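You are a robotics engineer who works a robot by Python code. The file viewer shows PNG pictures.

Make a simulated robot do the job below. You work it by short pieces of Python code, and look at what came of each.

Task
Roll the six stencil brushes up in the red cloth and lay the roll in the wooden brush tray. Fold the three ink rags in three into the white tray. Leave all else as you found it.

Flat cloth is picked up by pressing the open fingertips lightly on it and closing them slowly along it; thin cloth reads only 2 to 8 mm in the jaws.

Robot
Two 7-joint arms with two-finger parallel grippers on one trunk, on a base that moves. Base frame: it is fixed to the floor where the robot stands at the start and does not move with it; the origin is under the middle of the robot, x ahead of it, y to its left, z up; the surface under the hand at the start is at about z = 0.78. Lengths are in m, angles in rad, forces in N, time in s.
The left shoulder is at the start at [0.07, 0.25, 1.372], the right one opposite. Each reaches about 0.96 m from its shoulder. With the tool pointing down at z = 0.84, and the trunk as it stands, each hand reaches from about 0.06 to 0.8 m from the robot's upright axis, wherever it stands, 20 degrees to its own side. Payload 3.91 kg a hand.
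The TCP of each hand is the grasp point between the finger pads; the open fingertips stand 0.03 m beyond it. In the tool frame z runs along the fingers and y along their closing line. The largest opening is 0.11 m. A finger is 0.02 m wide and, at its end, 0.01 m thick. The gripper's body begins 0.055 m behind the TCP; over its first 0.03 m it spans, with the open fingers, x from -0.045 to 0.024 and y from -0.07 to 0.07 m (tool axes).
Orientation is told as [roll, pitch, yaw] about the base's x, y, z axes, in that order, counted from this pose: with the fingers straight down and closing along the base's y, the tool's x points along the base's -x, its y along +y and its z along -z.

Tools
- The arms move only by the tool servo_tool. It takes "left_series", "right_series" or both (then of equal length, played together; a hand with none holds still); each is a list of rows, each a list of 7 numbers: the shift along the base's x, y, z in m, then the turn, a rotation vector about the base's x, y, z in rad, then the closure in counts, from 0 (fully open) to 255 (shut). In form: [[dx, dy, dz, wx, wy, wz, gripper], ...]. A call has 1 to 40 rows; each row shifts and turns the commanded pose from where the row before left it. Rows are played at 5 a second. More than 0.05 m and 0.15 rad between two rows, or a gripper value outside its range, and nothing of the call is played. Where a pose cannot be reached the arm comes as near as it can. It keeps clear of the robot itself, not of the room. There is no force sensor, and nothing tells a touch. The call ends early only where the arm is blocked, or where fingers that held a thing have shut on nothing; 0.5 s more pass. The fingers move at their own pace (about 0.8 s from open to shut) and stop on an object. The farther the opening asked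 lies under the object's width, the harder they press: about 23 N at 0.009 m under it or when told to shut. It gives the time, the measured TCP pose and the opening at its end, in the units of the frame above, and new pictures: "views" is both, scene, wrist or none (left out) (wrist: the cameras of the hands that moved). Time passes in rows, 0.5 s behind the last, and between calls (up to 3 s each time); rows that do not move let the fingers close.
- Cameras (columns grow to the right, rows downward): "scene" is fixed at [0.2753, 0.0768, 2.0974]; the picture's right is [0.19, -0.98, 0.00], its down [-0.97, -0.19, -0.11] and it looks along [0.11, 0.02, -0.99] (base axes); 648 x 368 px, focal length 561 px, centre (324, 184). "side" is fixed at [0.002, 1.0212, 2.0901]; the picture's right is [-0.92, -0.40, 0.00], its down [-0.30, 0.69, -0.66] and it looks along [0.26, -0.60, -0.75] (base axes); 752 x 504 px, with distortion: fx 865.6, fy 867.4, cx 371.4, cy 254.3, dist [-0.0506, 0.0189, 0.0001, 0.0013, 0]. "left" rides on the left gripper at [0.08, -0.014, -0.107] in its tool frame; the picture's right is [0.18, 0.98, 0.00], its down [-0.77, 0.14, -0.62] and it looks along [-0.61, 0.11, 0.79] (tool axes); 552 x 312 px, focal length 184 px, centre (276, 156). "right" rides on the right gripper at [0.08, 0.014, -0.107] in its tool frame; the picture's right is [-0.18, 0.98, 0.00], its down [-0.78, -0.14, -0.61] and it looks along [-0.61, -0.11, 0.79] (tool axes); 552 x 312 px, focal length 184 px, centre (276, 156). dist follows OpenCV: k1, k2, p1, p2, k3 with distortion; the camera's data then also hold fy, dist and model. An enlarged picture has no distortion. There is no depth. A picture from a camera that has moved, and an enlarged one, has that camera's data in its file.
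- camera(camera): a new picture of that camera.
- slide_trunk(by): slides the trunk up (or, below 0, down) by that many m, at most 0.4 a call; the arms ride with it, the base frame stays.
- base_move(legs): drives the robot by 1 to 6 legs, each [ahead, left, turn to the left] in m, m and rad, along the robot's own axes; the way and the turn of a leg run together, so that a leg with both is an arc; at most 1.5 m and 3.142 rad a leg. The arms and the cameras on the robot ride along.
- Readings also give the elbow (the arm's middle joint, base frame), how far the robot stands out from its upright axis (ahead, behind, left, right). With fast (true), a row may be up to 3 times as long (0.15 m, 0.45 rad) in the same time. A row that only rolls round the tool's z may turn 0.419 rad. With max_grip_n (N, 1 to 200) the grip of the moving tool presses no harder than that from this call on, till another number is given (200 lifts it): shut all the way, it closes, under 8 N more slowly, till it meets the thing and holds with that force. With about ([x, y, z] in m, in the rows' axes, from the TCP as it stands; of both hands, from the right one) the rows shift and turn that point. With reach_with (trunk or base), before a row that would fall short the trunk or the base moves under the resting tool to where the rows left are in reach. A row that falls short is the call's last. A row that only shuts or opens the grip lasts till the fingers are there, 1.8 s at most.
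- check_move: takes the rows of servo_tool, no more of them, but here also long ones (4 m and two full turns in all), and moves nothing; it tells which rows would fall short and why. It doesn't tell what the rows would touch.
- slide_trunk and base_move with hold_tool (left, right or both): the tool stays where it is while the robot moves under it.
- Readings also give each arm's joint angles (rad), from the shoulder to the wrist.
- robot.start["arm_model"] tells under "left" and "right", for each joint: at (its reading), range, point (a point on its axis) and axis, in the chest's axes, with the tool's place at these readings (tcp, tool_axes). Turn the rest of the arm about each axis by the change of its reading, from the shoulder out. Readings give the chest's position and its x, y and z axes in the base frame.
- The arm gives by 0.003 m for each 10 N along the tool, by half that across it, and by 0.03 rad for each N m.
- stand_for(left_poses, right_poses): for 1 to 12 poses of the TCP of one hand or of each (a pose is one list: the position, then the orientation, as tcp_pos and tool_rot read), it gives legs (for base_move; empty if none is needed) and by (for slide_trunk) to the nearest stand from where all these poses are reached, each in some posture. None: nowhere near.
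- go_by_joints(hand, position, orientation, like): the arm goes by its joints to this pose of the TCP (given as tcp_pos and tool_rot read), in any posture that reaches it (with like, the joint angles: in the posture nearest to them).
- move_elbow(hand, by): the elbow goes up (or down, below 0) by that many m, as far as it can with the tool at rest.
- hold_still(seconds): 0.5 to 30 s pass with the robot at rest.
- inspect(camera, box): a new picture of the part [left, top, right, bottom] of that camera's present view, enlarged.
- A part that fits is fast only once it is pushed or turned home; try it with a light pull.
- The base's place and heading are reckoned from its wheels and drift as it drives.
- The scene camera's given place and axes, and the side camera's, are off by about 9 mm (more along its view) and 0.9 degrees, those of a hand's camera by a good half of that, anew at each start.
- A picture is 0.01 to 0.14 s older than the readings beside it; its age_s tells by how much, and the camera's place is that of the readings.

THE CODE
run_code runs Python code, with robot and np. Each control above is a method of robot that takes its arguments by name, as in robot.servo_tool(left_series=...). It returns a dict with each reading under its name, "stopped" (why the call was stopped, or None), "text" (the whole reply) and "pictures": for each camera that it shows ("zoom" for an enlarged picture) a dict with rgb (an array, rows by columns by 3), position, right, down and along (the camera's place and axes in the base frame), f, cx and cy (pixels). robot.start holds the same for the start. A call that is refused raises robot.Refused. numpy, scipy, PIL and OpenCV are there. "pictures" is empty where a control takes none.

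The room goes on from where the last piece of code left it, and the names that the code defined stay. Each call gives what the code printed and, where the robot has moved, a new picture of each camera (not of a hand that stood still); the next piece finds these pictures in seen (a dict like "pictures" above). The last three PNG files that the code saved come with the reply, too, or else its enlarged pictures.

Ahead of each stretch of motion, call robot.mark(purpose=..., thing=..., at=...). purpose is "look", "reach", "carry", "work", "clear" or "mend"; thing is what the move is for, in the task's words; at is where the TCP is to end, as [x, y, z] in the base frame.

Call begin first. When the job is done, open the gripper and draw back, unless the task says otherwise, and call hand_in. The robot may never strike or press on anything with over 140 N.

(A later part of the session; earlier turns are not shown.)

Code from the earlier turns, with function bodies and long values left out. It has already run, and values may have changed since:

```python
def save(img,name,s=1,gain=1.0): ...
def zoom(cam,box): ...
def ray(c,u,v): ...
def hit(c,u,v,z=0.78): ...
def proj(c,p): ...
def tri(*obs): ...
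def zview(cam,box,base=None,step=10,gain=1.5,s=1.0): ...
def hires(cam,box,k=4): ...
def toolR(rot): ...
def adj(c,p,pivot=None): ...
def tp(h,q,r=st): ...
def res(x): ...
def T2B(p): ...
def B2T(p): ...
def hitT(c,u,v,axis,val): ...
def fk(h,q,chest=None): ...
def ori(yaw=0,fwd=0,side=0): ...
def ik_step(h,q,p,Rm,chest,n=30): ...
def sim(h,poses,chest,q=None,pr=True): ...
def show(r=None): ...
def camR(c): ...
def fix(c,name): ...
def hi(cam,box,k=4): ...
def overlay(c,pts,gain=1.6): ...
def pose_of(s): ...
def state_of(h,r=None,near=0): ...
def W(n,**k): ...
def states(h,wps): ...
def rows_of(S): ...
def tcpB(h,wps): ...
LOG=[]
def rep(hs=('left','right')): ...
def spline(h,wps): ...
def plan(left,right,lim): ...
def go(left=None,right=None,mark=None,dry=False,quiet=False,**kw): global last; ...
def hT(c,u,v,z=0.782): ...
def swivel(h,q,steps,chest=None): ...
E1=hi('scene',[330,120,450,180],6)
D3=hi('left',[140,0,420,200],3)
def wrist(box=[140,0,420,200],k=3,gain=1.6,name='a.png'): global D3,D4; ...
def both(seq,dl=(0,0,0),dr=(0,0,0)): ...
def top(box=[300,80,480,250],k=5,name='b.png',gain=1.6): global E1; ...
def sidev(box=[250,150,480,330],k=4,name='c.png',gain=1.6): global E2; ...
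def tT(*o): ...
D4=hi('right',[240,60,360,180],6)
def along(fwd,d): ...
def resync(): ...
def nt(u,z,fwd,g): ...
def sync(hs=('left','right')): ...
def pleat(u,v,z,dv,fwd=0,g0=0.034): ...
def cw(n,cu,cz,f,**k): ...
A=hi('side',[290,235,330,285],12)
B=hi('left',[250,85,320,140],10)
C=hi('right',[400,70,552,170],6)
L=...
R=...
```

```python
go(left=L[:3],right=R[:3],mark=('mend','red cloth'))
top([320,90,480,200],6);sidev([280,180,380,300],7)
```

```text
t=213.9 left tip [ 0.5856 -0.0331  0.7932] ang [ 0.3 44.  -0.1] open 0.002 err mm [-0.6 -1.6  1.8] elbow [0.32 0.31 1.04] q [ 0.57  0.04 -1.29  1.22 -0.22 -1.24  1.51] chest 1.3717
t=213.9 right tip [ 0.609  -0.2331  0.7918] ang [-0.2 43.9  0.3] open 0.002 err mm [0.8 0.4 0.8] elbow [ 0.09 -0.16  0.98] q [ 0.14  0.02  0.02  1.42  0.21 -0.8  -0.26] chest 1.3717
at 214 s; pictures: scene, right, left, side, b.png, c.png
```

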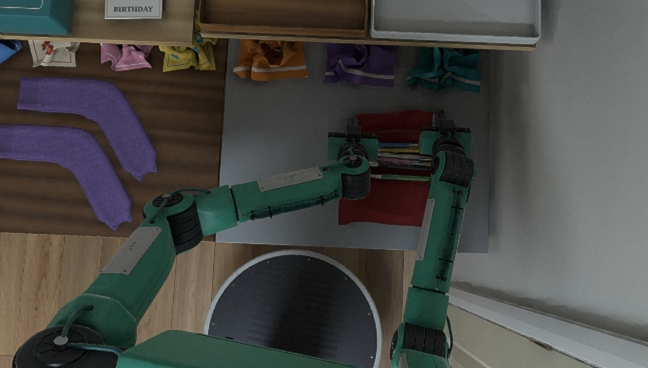

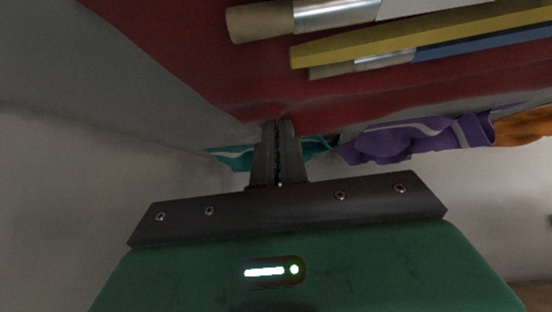

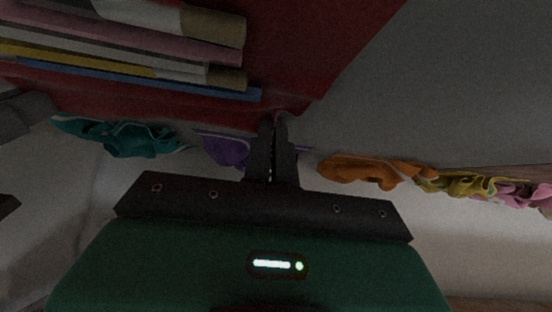

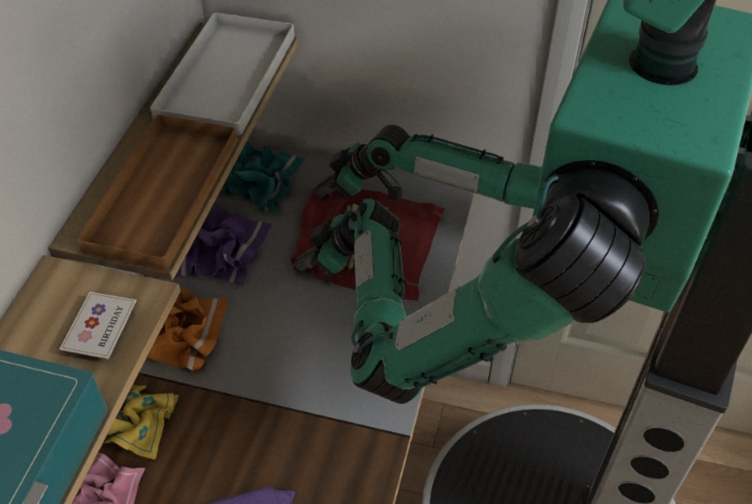

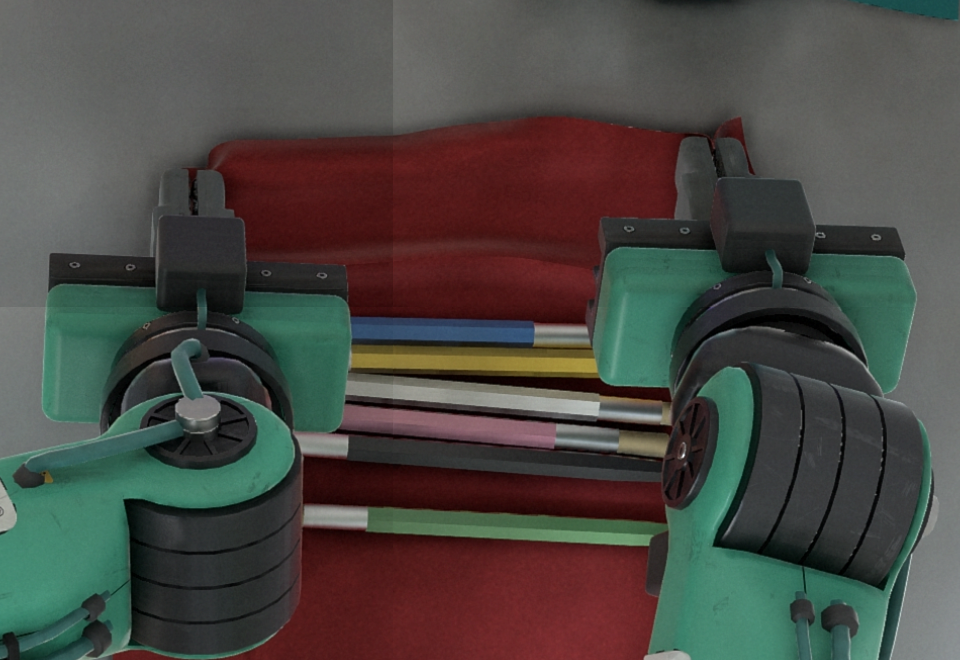

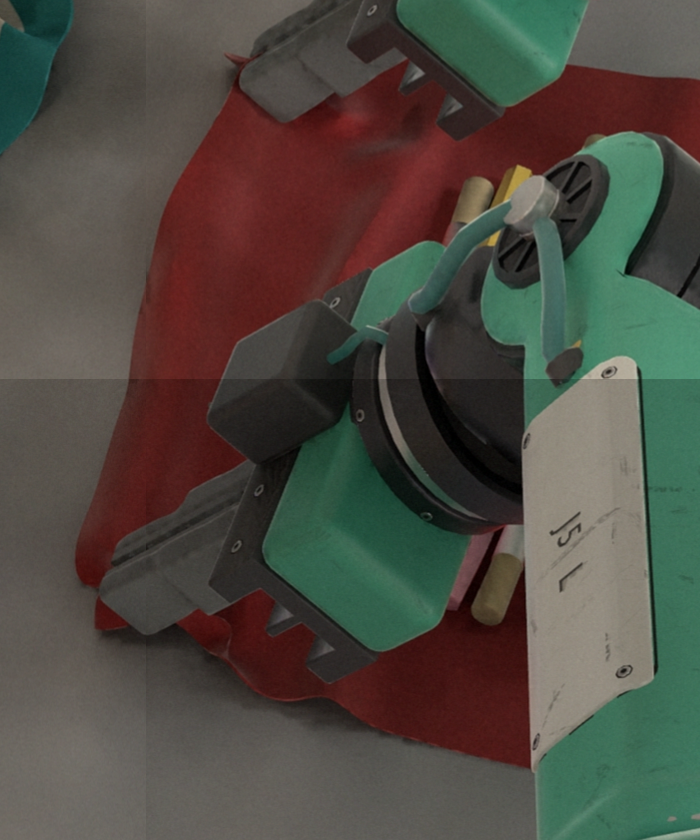

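```python
L=[cw(1,0.577,0.7885,44),cw(3,0.563,0.7865,44),W(3,g=0.03,dv=0.008,dz=0.001),W(3,dz=0.035,du=-0.005,g=0.04,fwd=36),W(9,u=0.515,v=-0.05,z=0.845,yaw=-72,fwd=5,g=0.09),W(4,u=0.495,v=-0.081,z=0.825,yaw=-90,fwd=0,g=0.106)]
R=[cw(1,0.6005,0.7845,44),cw(3,0.598,0.7842,44),W(3,g=0.034,dv=-0.004),W(3,dz=0.035,du=-0.005,g=0.04,fwd=36),W(9,u=0.52,v=-0.222,z=0.845,yaw=72,fwd=5,g=0.09),W(4,u=0.495,v=-0.199,z=0.825,yaw=90,fwd=0,g=0.106)]
go(left=L,right=R,mark=('mend','stencil brushes'))
wrist([100,0,452,200],2.25,1.6);top([320,90,480,240],6);sidev([280,170,460,310],5)
```

```text
t=219.4 left tip [ 0.4939 -0.0818  0.8249] ang [-90.1   0.2  -0.1] open 0.1045 err mm [-1.1 -0.8 -0.1] elbow [0.4  0.27 1.11] q [ 0.84 -0.02 -1.4   1.17  0.83 -1.43 -0.22] chest 1.3716
t=219.4 right tip [ 0.4948 -0.1999  0.8249] ang [89.7  0.2 -0. ] open 0.1045 err mm [-0.2 -0.9 -0.1] elbow [ 0.13 -0.3   1.02] q [ 0.33  0.36 -0.5   1.56  0.47 -1.68 -1.27] chest 1.3716
at 219 s; pictures: scene, right, left, side, a.png, b.png, c.png
```

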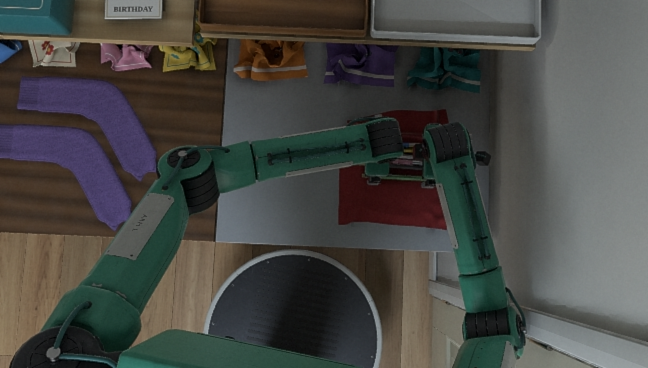

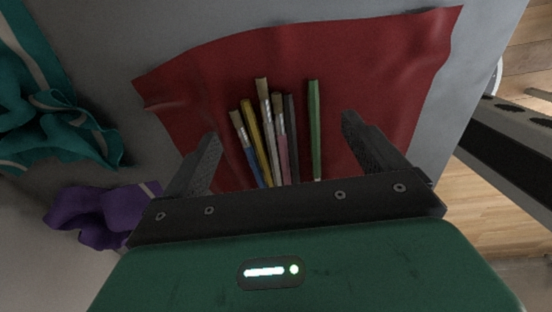

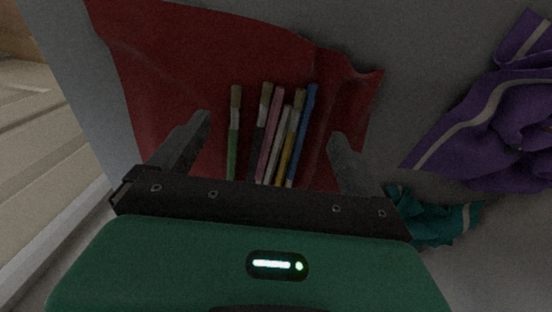

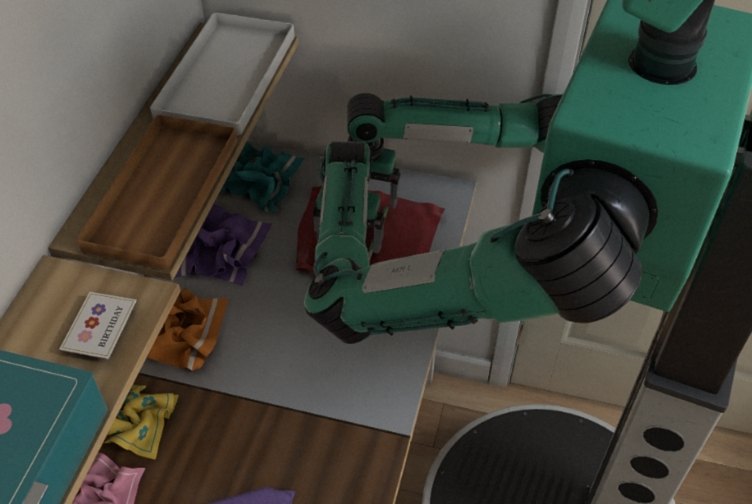

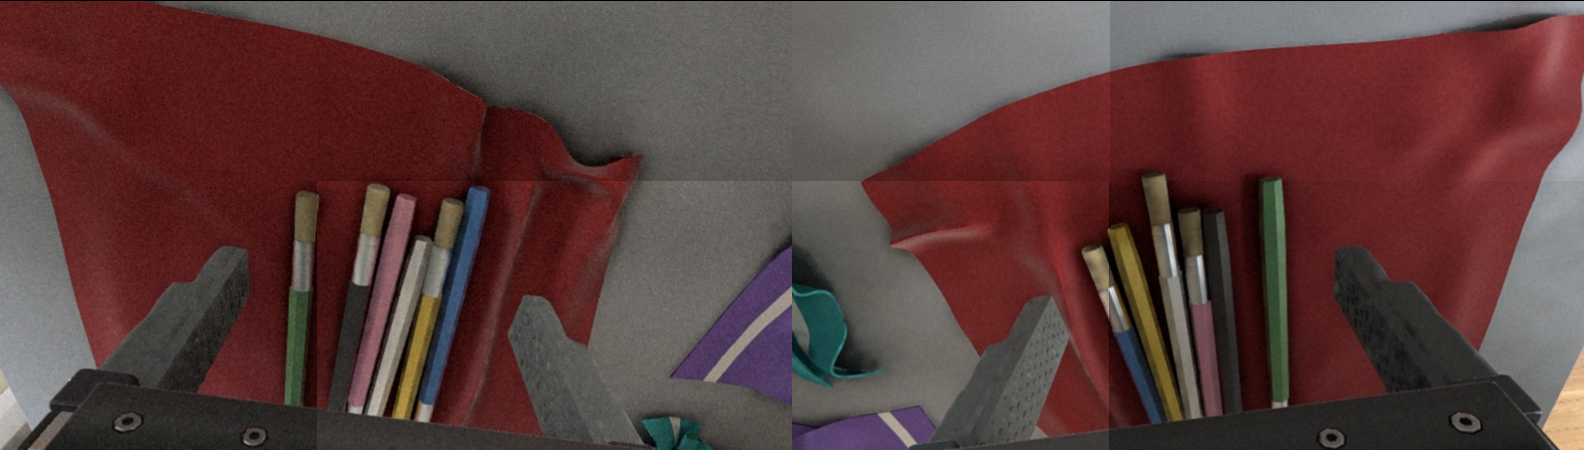

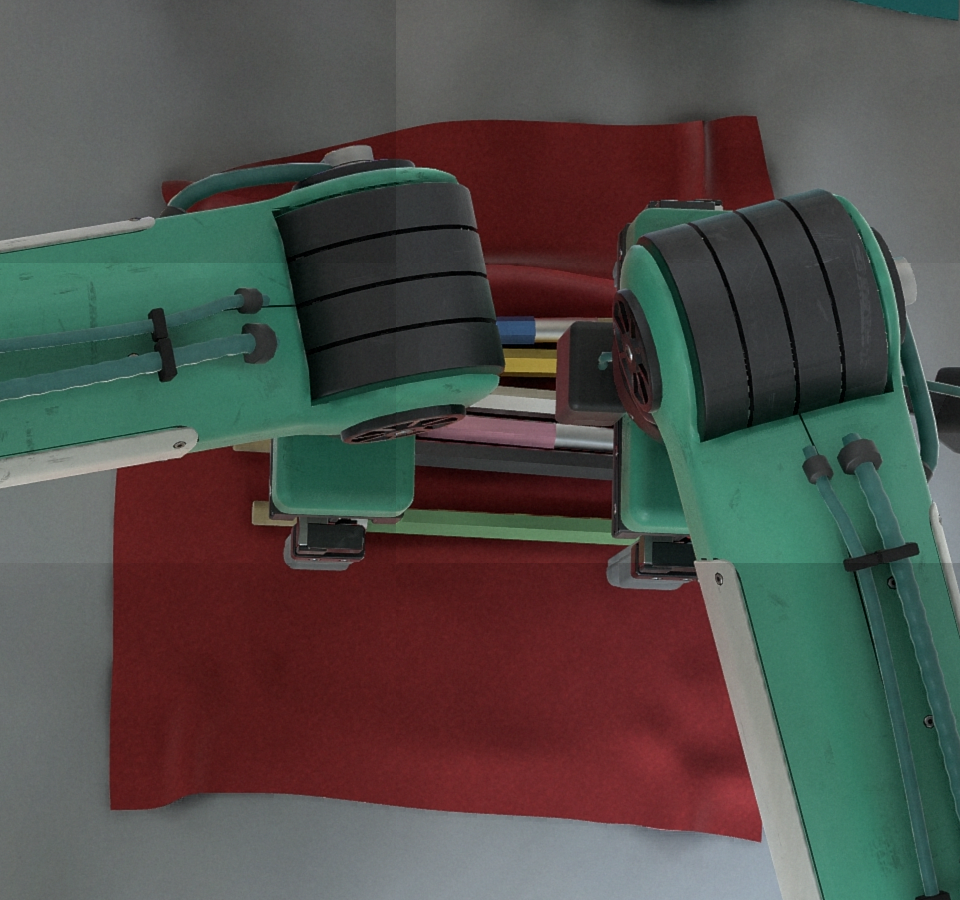

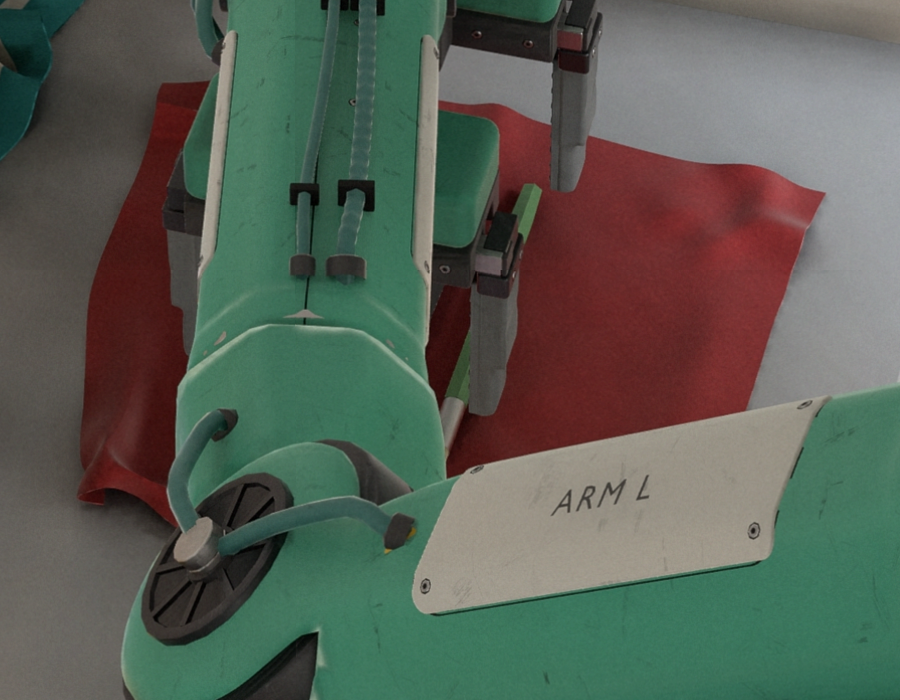

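```python
w=D3['rgb'].shape[1]
for n,p,z in [('green',(307,195),0.788),('green',(297,350),0.788),('black',(378,187),0.788),('blue',(480,189),0.788),('blue',(440,360),0.788),('wave',(530,200),0.788),('wave',(497,340),0.788),('corner',(643,155),0.784),('edge',(612,250),0.785),('edge',(590,340),0.785),('side',(487,105),0.785)]: print('L',n,hT(D3,*p,z))
for n,p,z in [('green',(1271,181),0.788),('green',(1279,380),0.788),('blue',(1092,250),0.788),('blue',(1150,400),0.788),('white',(1154,176),0.788),('wave',(1075,330),0.788),('corner',(862,184),0.783),('edge',(930,275),0.783),('edge',(978,350),0.783),('edge',(1040,435),0.783)]: print('R',n,hT(D4,p[0]-w,p[1],z))
for p in [(163,183),(250,165),(350,140),(450,121),(600,125),(757,116),(112,808),(230,792),(500,815),(760,841),(540,268),(540,290)]: print('S',p,hT(E1,*p,0.783))
A=hi('left',[290,40,400,170],6);B=hi('right',[120,60,250,190],6);save(np.hstack([A['rgb'],B['rgb']]),'a.png',1,2.2)
```

```text
L green [ 0.4569 -0.0626  0.788 ]
L green [ 0.4551 -0.1464  0.788 ]
L black [ 0.4855 -0.0543  0.788 ]
L blue [ 0.527  -0.0478  0.788 ]
L blue [ 0.5328 -0.14    0.788 ]
L wave [ 0.549  -0.0485  0.788 ]
L wave [ 0.5592 -0.1214  0.788 ]
L corner [ 0.5886 -0.0247  0.784 ]
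L edge [ 0.596  -0.0645  0.785 ]
L edge [ 0.61   -0.1148  0.785 ]
L side [ 0.5212 -0.0187  0.785 ]
R green [ 0.4595 -0.2246  0.788 ]
R green [ 0.4615 -0.1164  0.788 ]
R blue [ 0.5397 -0.2091  0.788 ]
R blue [ 0.5362 -0.1136  0.788 ]
R white [ 0.5052 -0.2349  0.788 ]
R wave [ 0.5622 -0.1689  0.788 ]
R corner [ 0.6267 -0.2523  0.783 ]
R edge [ 0.6221 -0.2086  0.783 ]
R edge [ 0.6216 -0.1623  0.783 ]
R edge [ 0.6159 -0.0902  0.783 ]
S (163, 183) [ 0.5909 -0.0191  0.783 ]
S (250, 165) [ 0.5995 -0.0534  0.783 ]
S (350, 140) [ 0.6111 -0.0929  0.783 ]
S (450, 121) [ 0.6204 -0.1326  0.783 ]
S (600, 125) [ 0.6209 -0.1923  0.783 ]
S (757, 116) [ 0.6269 -0.2548  0.783 ]
S (112, 808) [ 0.3421 -0.0073  0.783 ]
S (230, 792) [ 0.35   -0.0529  0.783 ]
S (500, 815) [ 0.345 -0.158  0.783]
S (760, 841) [ 0.3387 -0.259   0.783 ]
S (540, 268) [ 0.562  -0.1695  0.783 ]
S (540, 290) [ 0.5531 -0.1697  0.783 ]
at 219 s; pictures: a.png
```

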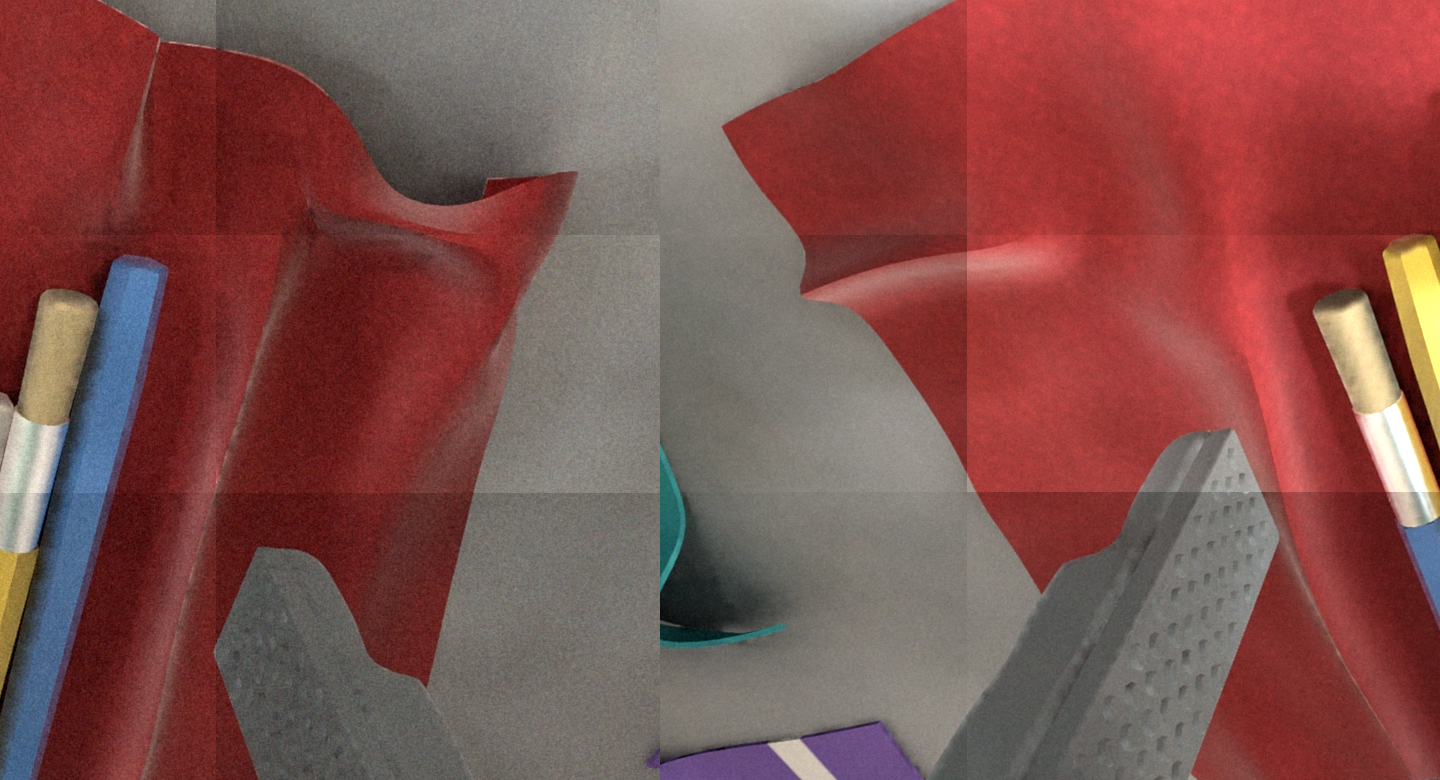

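```python
np.set_printoptions(suppress=True,linewidth=200)
for i,(c,r) in enumerate(LOG):
    try:
        print(i,r['clock'],'L',np.round(c['left'],4),r['left_opening'],np.round(state_of('left',r)[2],4),'| R',np.round(c['right'],4),r['right_opening'],np.round(state_of('right',r)[2],4))
    except Exception as e: print(i,e)
```

```text
8 43.3 L [  0.5165  -0.128    0.7965 -91.       0.       0.       0.022 ] 0.0103 0.7969 | R [ 0.575 -0.245  0.835 89.     0.     0.     0.03 ] 0.0285 0.8355
9 46.3 L [  0.362   0.158   0.82  -92.4     0.      0.      0.036] 0.0352 0.8215 | R [ 0.575 -0.245  0.835 89.     0.     0.     0.03 ] 0.0285 0.8355
10 49.4 L [  0.361    0.1623   0.781  -92.654    0.       0.       0.    ] 0.0103 0.7826 | R [ 0.575 -0.245  0.835 89.     0.     0.     0.03 ] 0.0285 0.8355
11 52.7 L [  0.5305  -0.128    0.805  -90.8      0.       0.       0.    ] 0.0103 0.8058 | R [ 0.575 -0.245  0.835 89.     0.     0.     0.03 ] 0.0285 0.8355
12 53.3 L [  0.529  -0.128   0.805 -90.8     0.      0.      0.022] 0.0103 0.8058 | R [ 0.575 -0.245  0.835 89.     0.     0.     0.03 ] 0.0285 0.8355
13 56.5 L [  0.637   0.159   0.805 -89.4     8.      0.      0.036] 0.0352 0.8061 | R [ 0.575 -0.245  0.835 89.     0.     0.     0.03 ] 0.0285 0.8355
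14 59.5 L [  0.6385   0.1556   0.782  -89.3937   2.       0.       0.    ] 0.0103 0.7829 | R [ 0.575 -0.245  0.835 89.     0.     0.     0.03 ] 0.0285 0.8353
15 62.5 L [  0.5275  -0.128    0.805  -90.8      0.       0.       0.    ] 0.0103 0.8061 | R [ 0.575 -0.245  0.835 89.     0.     0.     0.03 ] 0.0285 0.8354
16 63.0 L [  0.526  -0.128   0.804 -90.8     0.      0.      0.022] 0.0103 0.8047 | R [ 0.575 -0.245  0.835 89.     0.     0.     0.03 ] 0.0285 0.8354
17 65.3 L [  0.603  -0.062   0.806 -90.      0.      0.      0.036] 0.0362 0.8066 | R [ 0.603 -0.187  0.806 90.     0.     0.     0.036] 0.0345 0.8063
18 66.4 L [  0.6032  -0.062    0.779  -90.       0.       0.       0.036 ] 0.0362 0.7821 | R [ 0.6043 -0.187   0.779  90.      0.      0.      0.036 ] 0.0345 0.7812
19 68.9 L [  0.5912  -0.062    0.7795 -90.       0.       0.       0.    ] 0.002 0.7822 | R [ 0.5923 -0.187   0.7795 90.      0.      0.      0.    ] 0.002 0.7812
20 71.6 L [  0.513  -0.062   0.816 -90.     35.      0.      0.   ] 0.002 0.8176 | R [ 0.516 -0.187  0.816 90.    35.     0.     0.   ] 0.002 0.8167
21 72.8 L [  0.5    -0.062   0.811 -90.     35.      0.      0.   ] 0.002 0.8121 | R [ 0.503 -0.187  0.811 90.    35.     0.     0.   ] 0.002 0.8116
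22 75.4 L [  0.512  -0.062   0.836 -90.      0.      0.      0.068] 0.0665 0.8372 | R [ 0.503 -0.187  0.811 90.    35.     0.     0.   ] 0.002 0.8118
23 77.9 L [  0.525  -0.062   0.826 -90.      0.      0.      0.066] 0.0665 0.8274 | R [ 0.527 -0.187  0.826 90.     0.     0.     0.066] 0.0648 0.8265
24 80.3 L [  0.523  -0.062   0.799 -90.      0.      0.      0.08 ] 0.0795 0.8 | R [ 0.525  -0.187   0.7985 90.      0.      0.      0.08  ] 0.0798 0.7994
25 88.7 L [  0.5     -0.062    0.7825 -90.       0.       0.       0.02  ] 0.0225 0.784 | R [ 0.502 -0.187  0.782 90.     0.     0.     0.02 ] 0.0217 0.7827
26 91.2 L [  0.515  -0.062   0.807 -90.     65.      0.      0.02 ] 0.0222 0.8082 | R [ 0.516  -0.1867  0.8067 89.9226 64.8014  0.2393  0.02  ] 0.0215 0.8072
27 92.5 L [  0.505   -0.0628   0.8119 -90.133   65.0308  -0.0141   0.031 ] 0.0312 0.8119 | R [ 0.516  -0.1867  0.8067 89.9226 64.8014  0.2393  0.02  ] 0.0198 0.8067
28 97.6 L [  0.43    -0.0628   0.835  -90.133   18.      -0.0141   0.032 ] 0.0312 0.8356 | R [ 0.432  -0.1867  0.835  89.9226 18.      0.2393  0.032 ] 0.033 0.8354
29 99.7 L [  0.5087  -0.0622   0.8211 -90.       0.       0.       0.11  ] 0.1095 0.8211 | R [ 0.5108 -0.1867  0.8224 90.      0.      0.      0.11  ] 0.11 0.8224
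30 103.8 L [  0.532   -0.0622   0.784  -90.       0.       0.       0.042 ] 0.0418 0.7841 | R [ 0.537  -0.1867  0.783  90.      0.      0.      0.042 ] 0.041 0.782
31 106.9 L [  0.3566  -0.0589   0.8028 -90.       0.       0.       0.032 ] 0.0312 0.8028 | R [ 0.3622 -0.1907  0.8013 90.      0.      0.      0.032 ] 0.0312 0.8013
32 119.7 L [  0.3688  -0.0589   0.7805 -90.       0.       0.       0.    ] 0.002 0.7835 | R [ 0.3743 -0.1907  0.7797 90.      0.      0.      0.    ] 0.002 0.7814
33 122.4 L [  0.49    -0.0589   0.9025 -90.       3.       0.       0.    ] 0.002 0.9024 | R [ 0.495  -0.1907  0.902  90.      3.      0.      0.    ] 0.002 0.9024
34 124.3 L [  0.52    -0.0589   0.9195 -90.       3.       0.       0.    ] 0.002 0.9191 | R [ 0.525  -0.1907  0.919  90.      3.      0.      0.    ] 0.002 0.9192
35 127.3 L [  0.616   -0.0589   0.7905 -90.       0.       0.       0.    ] 0.002 0.7903 | R [ 0.621  -0.1907  0.79   90.      0.      0.      0.    ] 0.002 0.79
36 129.4 L [  0.6042  -0.0579   0.808  -90.       0.       0.       0.02  ] 0.02 0.808 | R [ 0.6082 -0.1897  0.8078 90.      0.      0.      0.02  ] 0.0203 0.8078
37 132.9 L [  0.6043  -0.0579   0.805  -90.       0.       0.       0.056 ] 0.0568 0.8046 | R [ 0.6197 -0.1897  0.805  90.      0.      0.      0.056 ] 0.0563 0.8054
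38 134.1 L [  0.5453  -0.066    0.8305 -90.       0.       0.       0.082 ] 0.0815 0.8305 | R [ 0.5533 -0.1832  0.8301 90.      0.      0.      0.082 ] 0.082 0.8301
39 139.9 L [  0.5473  -0.066    0.785  -90.       0.       0.       0.    ] 0.0352 0.7847 | R [ 0.5523 -0.1832  0.784  90.      0.      0.      0.    ] 0.0345 0.7845
40 143.9 L [  0.5243  -0.0477   0.8445 -89.8632  10.4275   0.1417   0.    ] 0.0095 0.8445 | R [ 0.53   -0.164   0.8442 89.9551 10.4851 -0.0083  0.    ] 0.0123 0.8442
41 147.6 L [ 0.6123 -0.0281  0.8075  0.      6.      0.      0.034 ] 0.0335 0.8075 | R [ 0.6325 -0.2217  0.8078  0.      6.      0.      0.034 ] 0.0333 0.8078
42 155.9 L [ 0.6111 -0.038   0.7813  0.      0.      0.      0.    ] 0.002 0.7835 | R [ 0.6306 -0.212   0.7803  0.      0.      0.      0.    ] 0.0022 0.7817
43 159.1 L [ 0.402 -0.038  0.795  0.    30.     0.     0.   ] 0.002 0.796 | R [ 0.386 -0.212  0.795  0.    30.     0.     0.   ] 0.0022 0.7959
44 161.2 L [ 0.3741 -0.0384  0.831   0.     30.      0.      0.03  ] 0.03 0.831 | R [ 0.3641 -0.2117  0.8303  0.     30.      0.      0.03  ] 0.0302 0.8303
45 169.3 L [ 0.3789 -0.044   0.7833  0.     15.      0.      0.    ] 0.0027 0.7858 | R [ 0.3731 -0.2     0.7821  0.     15.      0.      0.    ] 0.0025 0.7843
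46 171.4 L [ 0.316 -0.044  0.815  0.    15.     0.     0.   ] 0.0025 0.8151 | R [ 0.316 -0.2    0.815  0.    15.     0.     0.   ] 0.0025 0.8158
47 176.2 L [ 0.597 -0.054  0.792  0.    -3.     0.     0.   ] 0.0025 0.7911 | R [ 0.581 -0.21   0.791  0.    -3.     0.     0.   ] 0.0025 0.7911
48 179.5 L [ 0.35  -0.05   0.796  0.    25.     0.     0.   ] 0.0025 0.7958 | R [ 0.346 -0.206  0.796  0.    25.     0.     0.   ] 0.0025 0.7968
49 181.7 L [ 0.252 -0.048  0.8    0.    25.     0.     0.   ] 0.003 0.8003 | R [ 0.262 -0.212  0.8    0.    25.     0.     0.   ] 0.0025 0.8008
50 185.1 L [ 0.4839 -0.0236  0.815   0.      0.      0.      0.028 ] 0.03 0.815 | R [ 0.5031 -0.2447  0.8155  0.      0.      0.      0.028 ] 0.0275 0.8155
51 193.2 L [ 0.4855 -0.0315  0.7811  0.      0.      0.      0.    ] 0.002 0.7835 | R [ 0.505  -0.2415  0.7798  0.      0.      0.      0.    ] 0.0 0.7816
52 201.9 L [ 0.4855 -0.0315  0.7811  0.      0.      0.      0.    ] 0.002 0.7837 | R [ 0.5    -0.2335  0.7791  0.      0.      0.      0.    ] 0.002 0.7815
53 205.2 L [ 0.596  -0.0315  0.7875  0.     14.      0.      0.    ] 0.002 0.7877 | R [ 0.613  -0.2335  0.7865  0.     14.      0.      0.    ] 0.002 0.786
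54 207.7 L [ 0.5634 -0.0315  0.8177  0.     42.      0.      0.    ] 0.002 0.8178 | R [ 0.5484 -0.2335  0.8197  0.     42.      0.      0.    ] 0.002 0.8206
55 209.5 L [ 0.5199 -0.0315  0.8092  0.     46.      0.      0.    ] 0.002 0.809 | R [ 0.5049 -0.2335  0.8042  0.     46.      0.      0.    ] 0.002 0.8054
56 211.9 L [ 0.5739 -0.0315  0.8222  0.     46.      0.      0.    ] 0.002 0.8227 | R [ 0.5899 -0.2335  0.8282  0.     46.      0.      0.    ] 0.002 0.8282
57 213.9 L [ 0.5862 -0.0315  0.7914  0.     44.      0.      0.    ] 0.002 0.7932 | R [ 0.6082 -0.2335  0.7909  0.     44.      0.      0.    ] 0.002 0.7918
58 219.4 L [  0.495  -0.081   0.825 -90.      0.      0.      0.106] 0.1045 0.8249 | R [ 0.495 -0.199  0.825 90.     0.     0.     0.106] 0.1045 0.8249
at 219 s; pictures: none, as the robot has not moved
```

```python
sync()
L=[W(2,u=0.4915,v=-0.083,z=0.805,g=0.096),W(3,z=0.7845),W(10,u=0.506,g=0.042)]
R=[W(2,u=0.4985,v=-0.199,z=0.805,g=0.101),W(3,z=0.7835),W(10,u=0.511,g=0.042)]
go(left=L,right=R,mark=('mend','stencil brushes'))
wrist([150,20,400,170],3.1,1.8)
```

```text
t=223.6 left tip [ 0.5062 -0.0824  0.7836] ang [-89.8  -0.1  -0. ] open 0.0435 err mm [ 0.2  0.6 -0.9] elbow [0.38 0.26 1.1 ] q [ 0.82 -0.07 -1.41  1.01  0.82 -1.34 -0.3 ] chest 1.3717
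t=223.6 right tip [ 0.5106 -0.1989  0.7833] ang [90.  -0.3  0. ] open 0.042 err mm [-0.4  0.1 -0.2] elbow [ 0.15 -0.28  1.02] q [ 0.36  0.32 -0.52  1.41  0.44 -1.58 -1.32] chest 1.3717
at 224 s; pictures: scene, right, left, side, a.png
```

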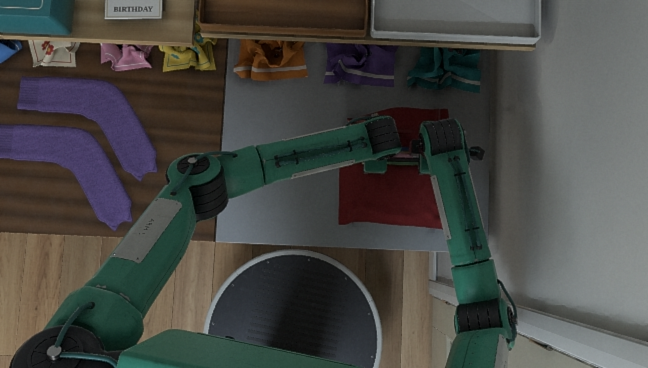

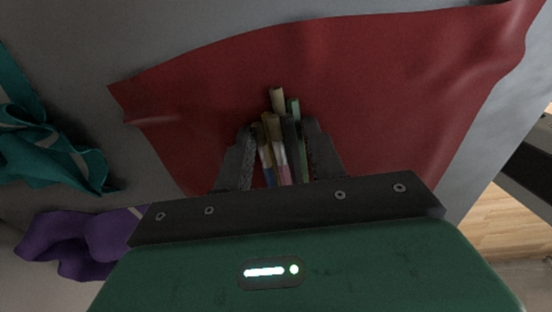

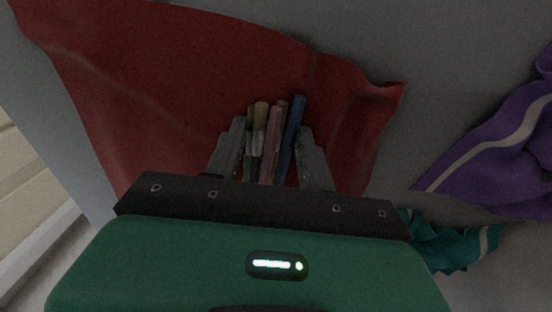

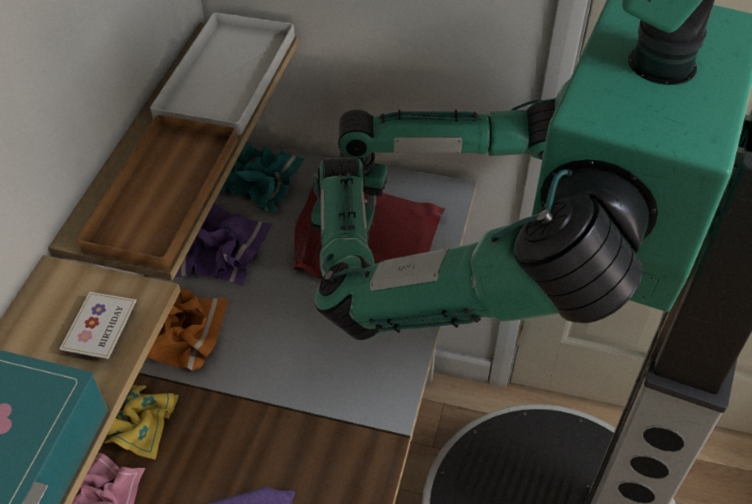

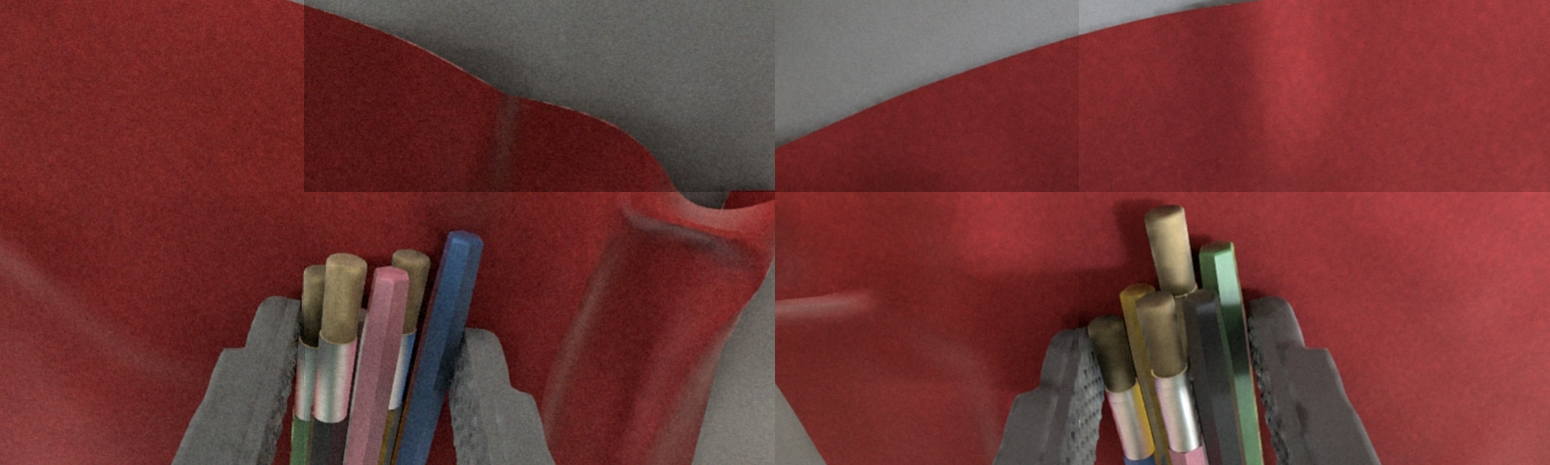

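```python
wrist([60,20,460,210],2.0,1.8);top([320,90,480,240],6)
```

```text
at 224 s; pictures: a.png, b.png
```

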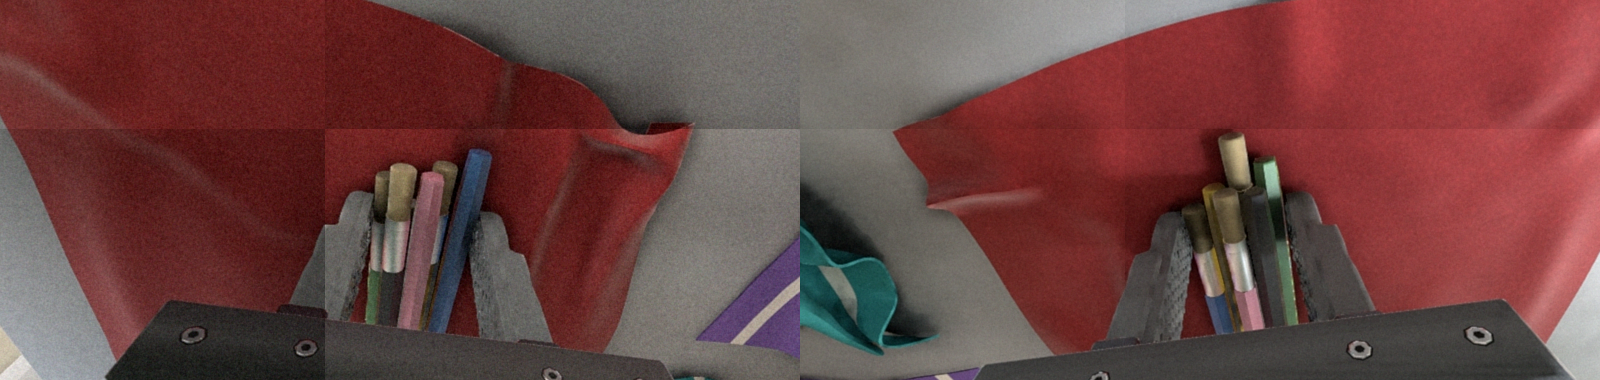

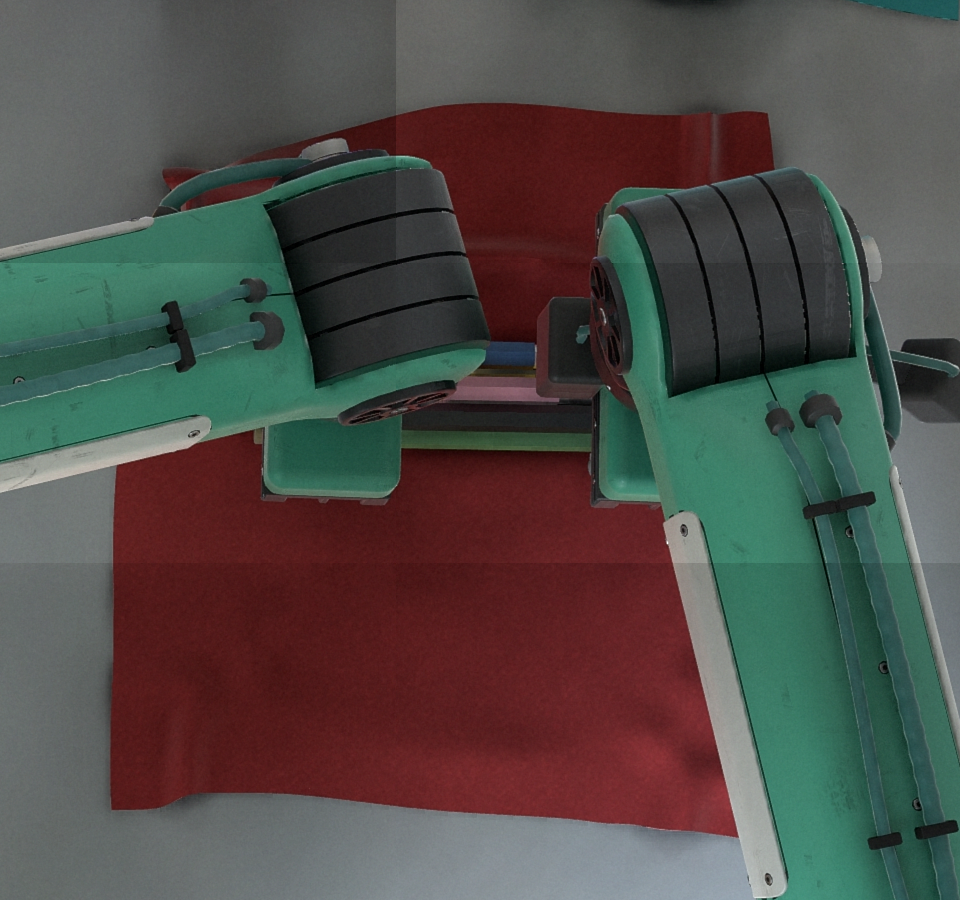

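```python
w=D3['rgb'].shape[1]
for p in [(693,125),(665,190),(645,225),(630,280),(610,345)]: print('L',p,hT(D3,*p,0.785))
for p in [(570,170),(540,260),(512,65)]: print('L wave',p,hT(D3,*p,0.787))
for p in [(894,131),(928,185),(965,222),(1000,280),(1045,352)]: print('R',p,hT(D4,p[0]-w,p[1],0.782))
for p in [(163,170),(250,160),(350,127),(450,103),(600,111),(680,114),(768,113)]: print('S',p,hT(E1,*p,0.783))
print('blue',hT(E1,510,353,0.788),'green',hT(E1,500,440,0.788))
```

```text
L (693, 125) [ 0.5954 -0.025   0.785 ]
L (665, 190) [ 0.5998 -0.05    0.785 ]
L (645, 225) [ 0.6005 -0.0666  0.785 ]
L (630, 280) [ 0.6097 -0.0963  0.785 ]
L (610, 345) [ 0.6227 -0.1423  0.785 ]
L wave (570, 170) [ 0.5577 -0.0482  0.787 ]
L wave (540, 260) [ 0.5616 -0.0912  0.787 ]
L wave (512, 65) [ 0.5247 -0.0179  0.787 ]
R (894, 131) [ 0.628  -0.2578  0.782 ]
R (928, 185) [ 0.6301 -0.2368  0.782 ]
R (965, 222) [ 0.6259 -0.2188  0.782 ]
R (1000, 280) [ 0.629  -0.1868  0.782 ]
R (1045, 352) [ 0.6333 -0.1339  0.782 ]
S (163, 170) [ 0.5962 -0.0189  0.783 ]
S (250, 160) [ 0.6015 -0.0534  0.783 ]
S (350, 127) [ 0.6164 -0.0928  0.783 ]
S (450, 103) [ 0.6277 -0.1324  0.783 ]
S (600, 111) [ 0.6266 -0.1922  0.783 ]
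S (680, 114) [ 0.6266 -0.2241  0.783 ]
S (768, 113) [ 0.6283 -0.2591  0.783 ]
blue [ 0.5264 -0.1576  0.788 ] green [ 0.4916 -0.1544  0.788 ]
at 224 s; pictures: none, as the robot has not moved
```

```python
L=[W(3,g=0.051),W(3,z=0.815,g=0.053),W(4,u=0.584,v=-0.070,z=0.803,g=0.029)]
R=[W(3,g=0.051),W(3,z=0.815,g=0.053),W(4,u=0.606,v=-0.196,z=0.802,g=0.034)]
go(left=L,right=R,mark=('reach','red cloth'))
wrist([120,20,430,190],2.55,1.8);top([320,90,480,240],6)
```

```text
t=226.4 left tip [ 0.584  -0.0698  0.8029] ang [-90.    0.1   0.3] open 0.0285 err mm [-0.   0.2 -0.1] elbow [0.4  0.24 1.13] q [ 0.9  -0.1  -1.34  0.81  0.88 -1.32 -0.48] chest 1.3717
t=226.4 right tip [ 0.6057 -0.196   0.8027] ang [90.1 -0.2  0.1] open 0.034 err mm [-0.3 -0.   0.7] elbow [ 0.24 -0.25  1.06] q [ 0.6   0.21 -0.54  1.08  0.45 -1.54 -1.39] chest 1.3717
at 226 s; pictures: scene, right, left, side, a.png, b.png
```

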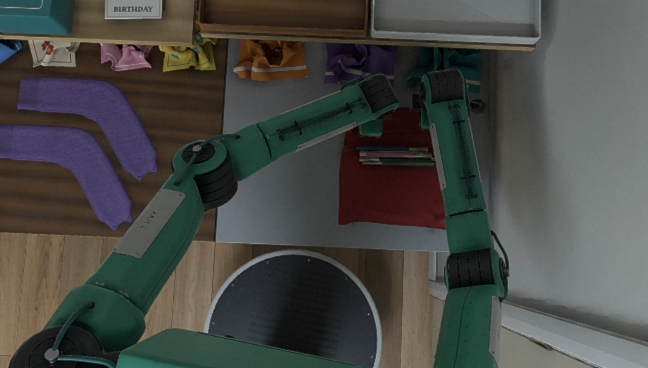

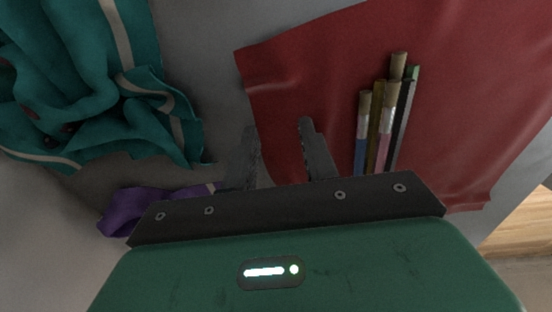

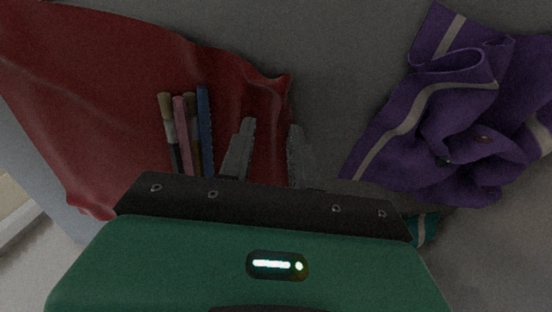

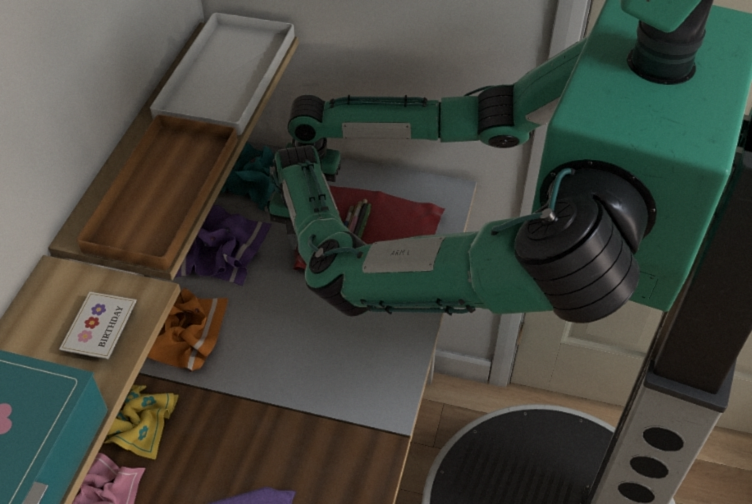

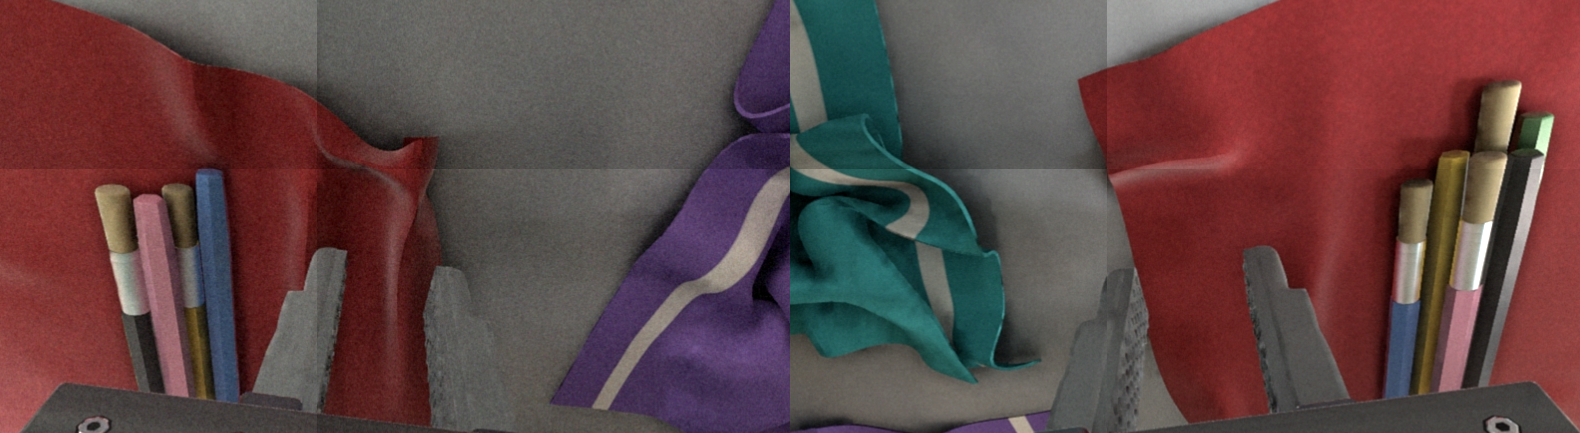

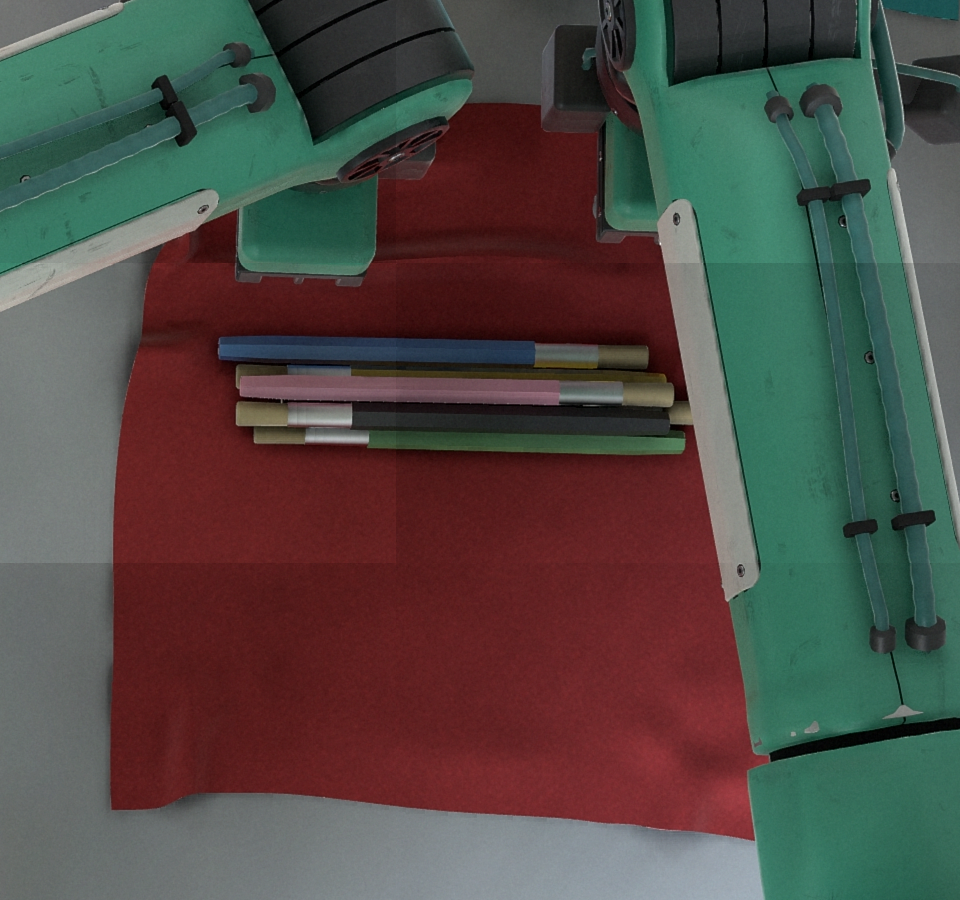

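```python
w=D3['rgb'].shape[1]
for p in [(440,230),(438,260),(432,420)]: print('L',p,hT(D3,*p,0.784))
for p in [(1122,220),(1133,262),(1160,372),(1185,420)]: print('R',p,hT(D4,p[0]-w,p[1],0.782))
print('blue',hT(D3,215,250,0.788),hT(D4,1403-w,330,0.788))
sync()
L=[W(2,u=0.585,z=0.788),W(2,z=0.7808),W(6,du=-0.010,g=0.008,dz=0.0003),W(1,g=0)]
R=[W(2,u=0.6055,z=0.787),W(2,z=0.7790),W(6,du=-0.012,g=0.008,dz=0.0003),W(1,g=0)]
go(left=L,right=R,mark=('reach','red cloth'))
wrist([150,20,400,170],3.1,1.8)
```

```text
L (440, 230) [ 0.6007 -0.0564  0.784 ]
L (438, 260) [ 0.6027 -0.0682  0.784 ]
L (432, 420) [ 0.6195 -0.1532  0.784 ]
R (1122, 220) [ 0.6289 -0.2135  0.782 ]
R (1133, 262) [ 0.6291 -0.197   0.782 ]
R (1160, 372) [ 0.6307 -0.1424  0.782 ]
R (1185, 420) [ 0.6253 -0.1104  0.782 ]
blue [ 0.5224 -0.0762  0.788 ] [ 0.53   -0.1522  0.788 ]
t=234.9 left tip [ 0.5756 -0.0695  0.7824] ang [-90.1  -0.    0. ] open 0.002 err mm [0.6 0.3 1.3] elbow [0.39 0.23 1.13] q [ 0.88 -0.12 -1.36  0.76  0.88 -1.27 -0.49] chest 1.373
t=234.9 right tip [ 0.5942 -0.1953  0.7811] ang [90.1  0.2  0.2] open 0.002 err mm [0.7 0.7 1.8] elbow [ 0.23 -0.25  1.05] q [ 0.56  0.22 -0.55  1.07  0.45 -1.49 -1.39] chest 1.373
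at 235 s; pictures: scene, right, left, side, a.png
```

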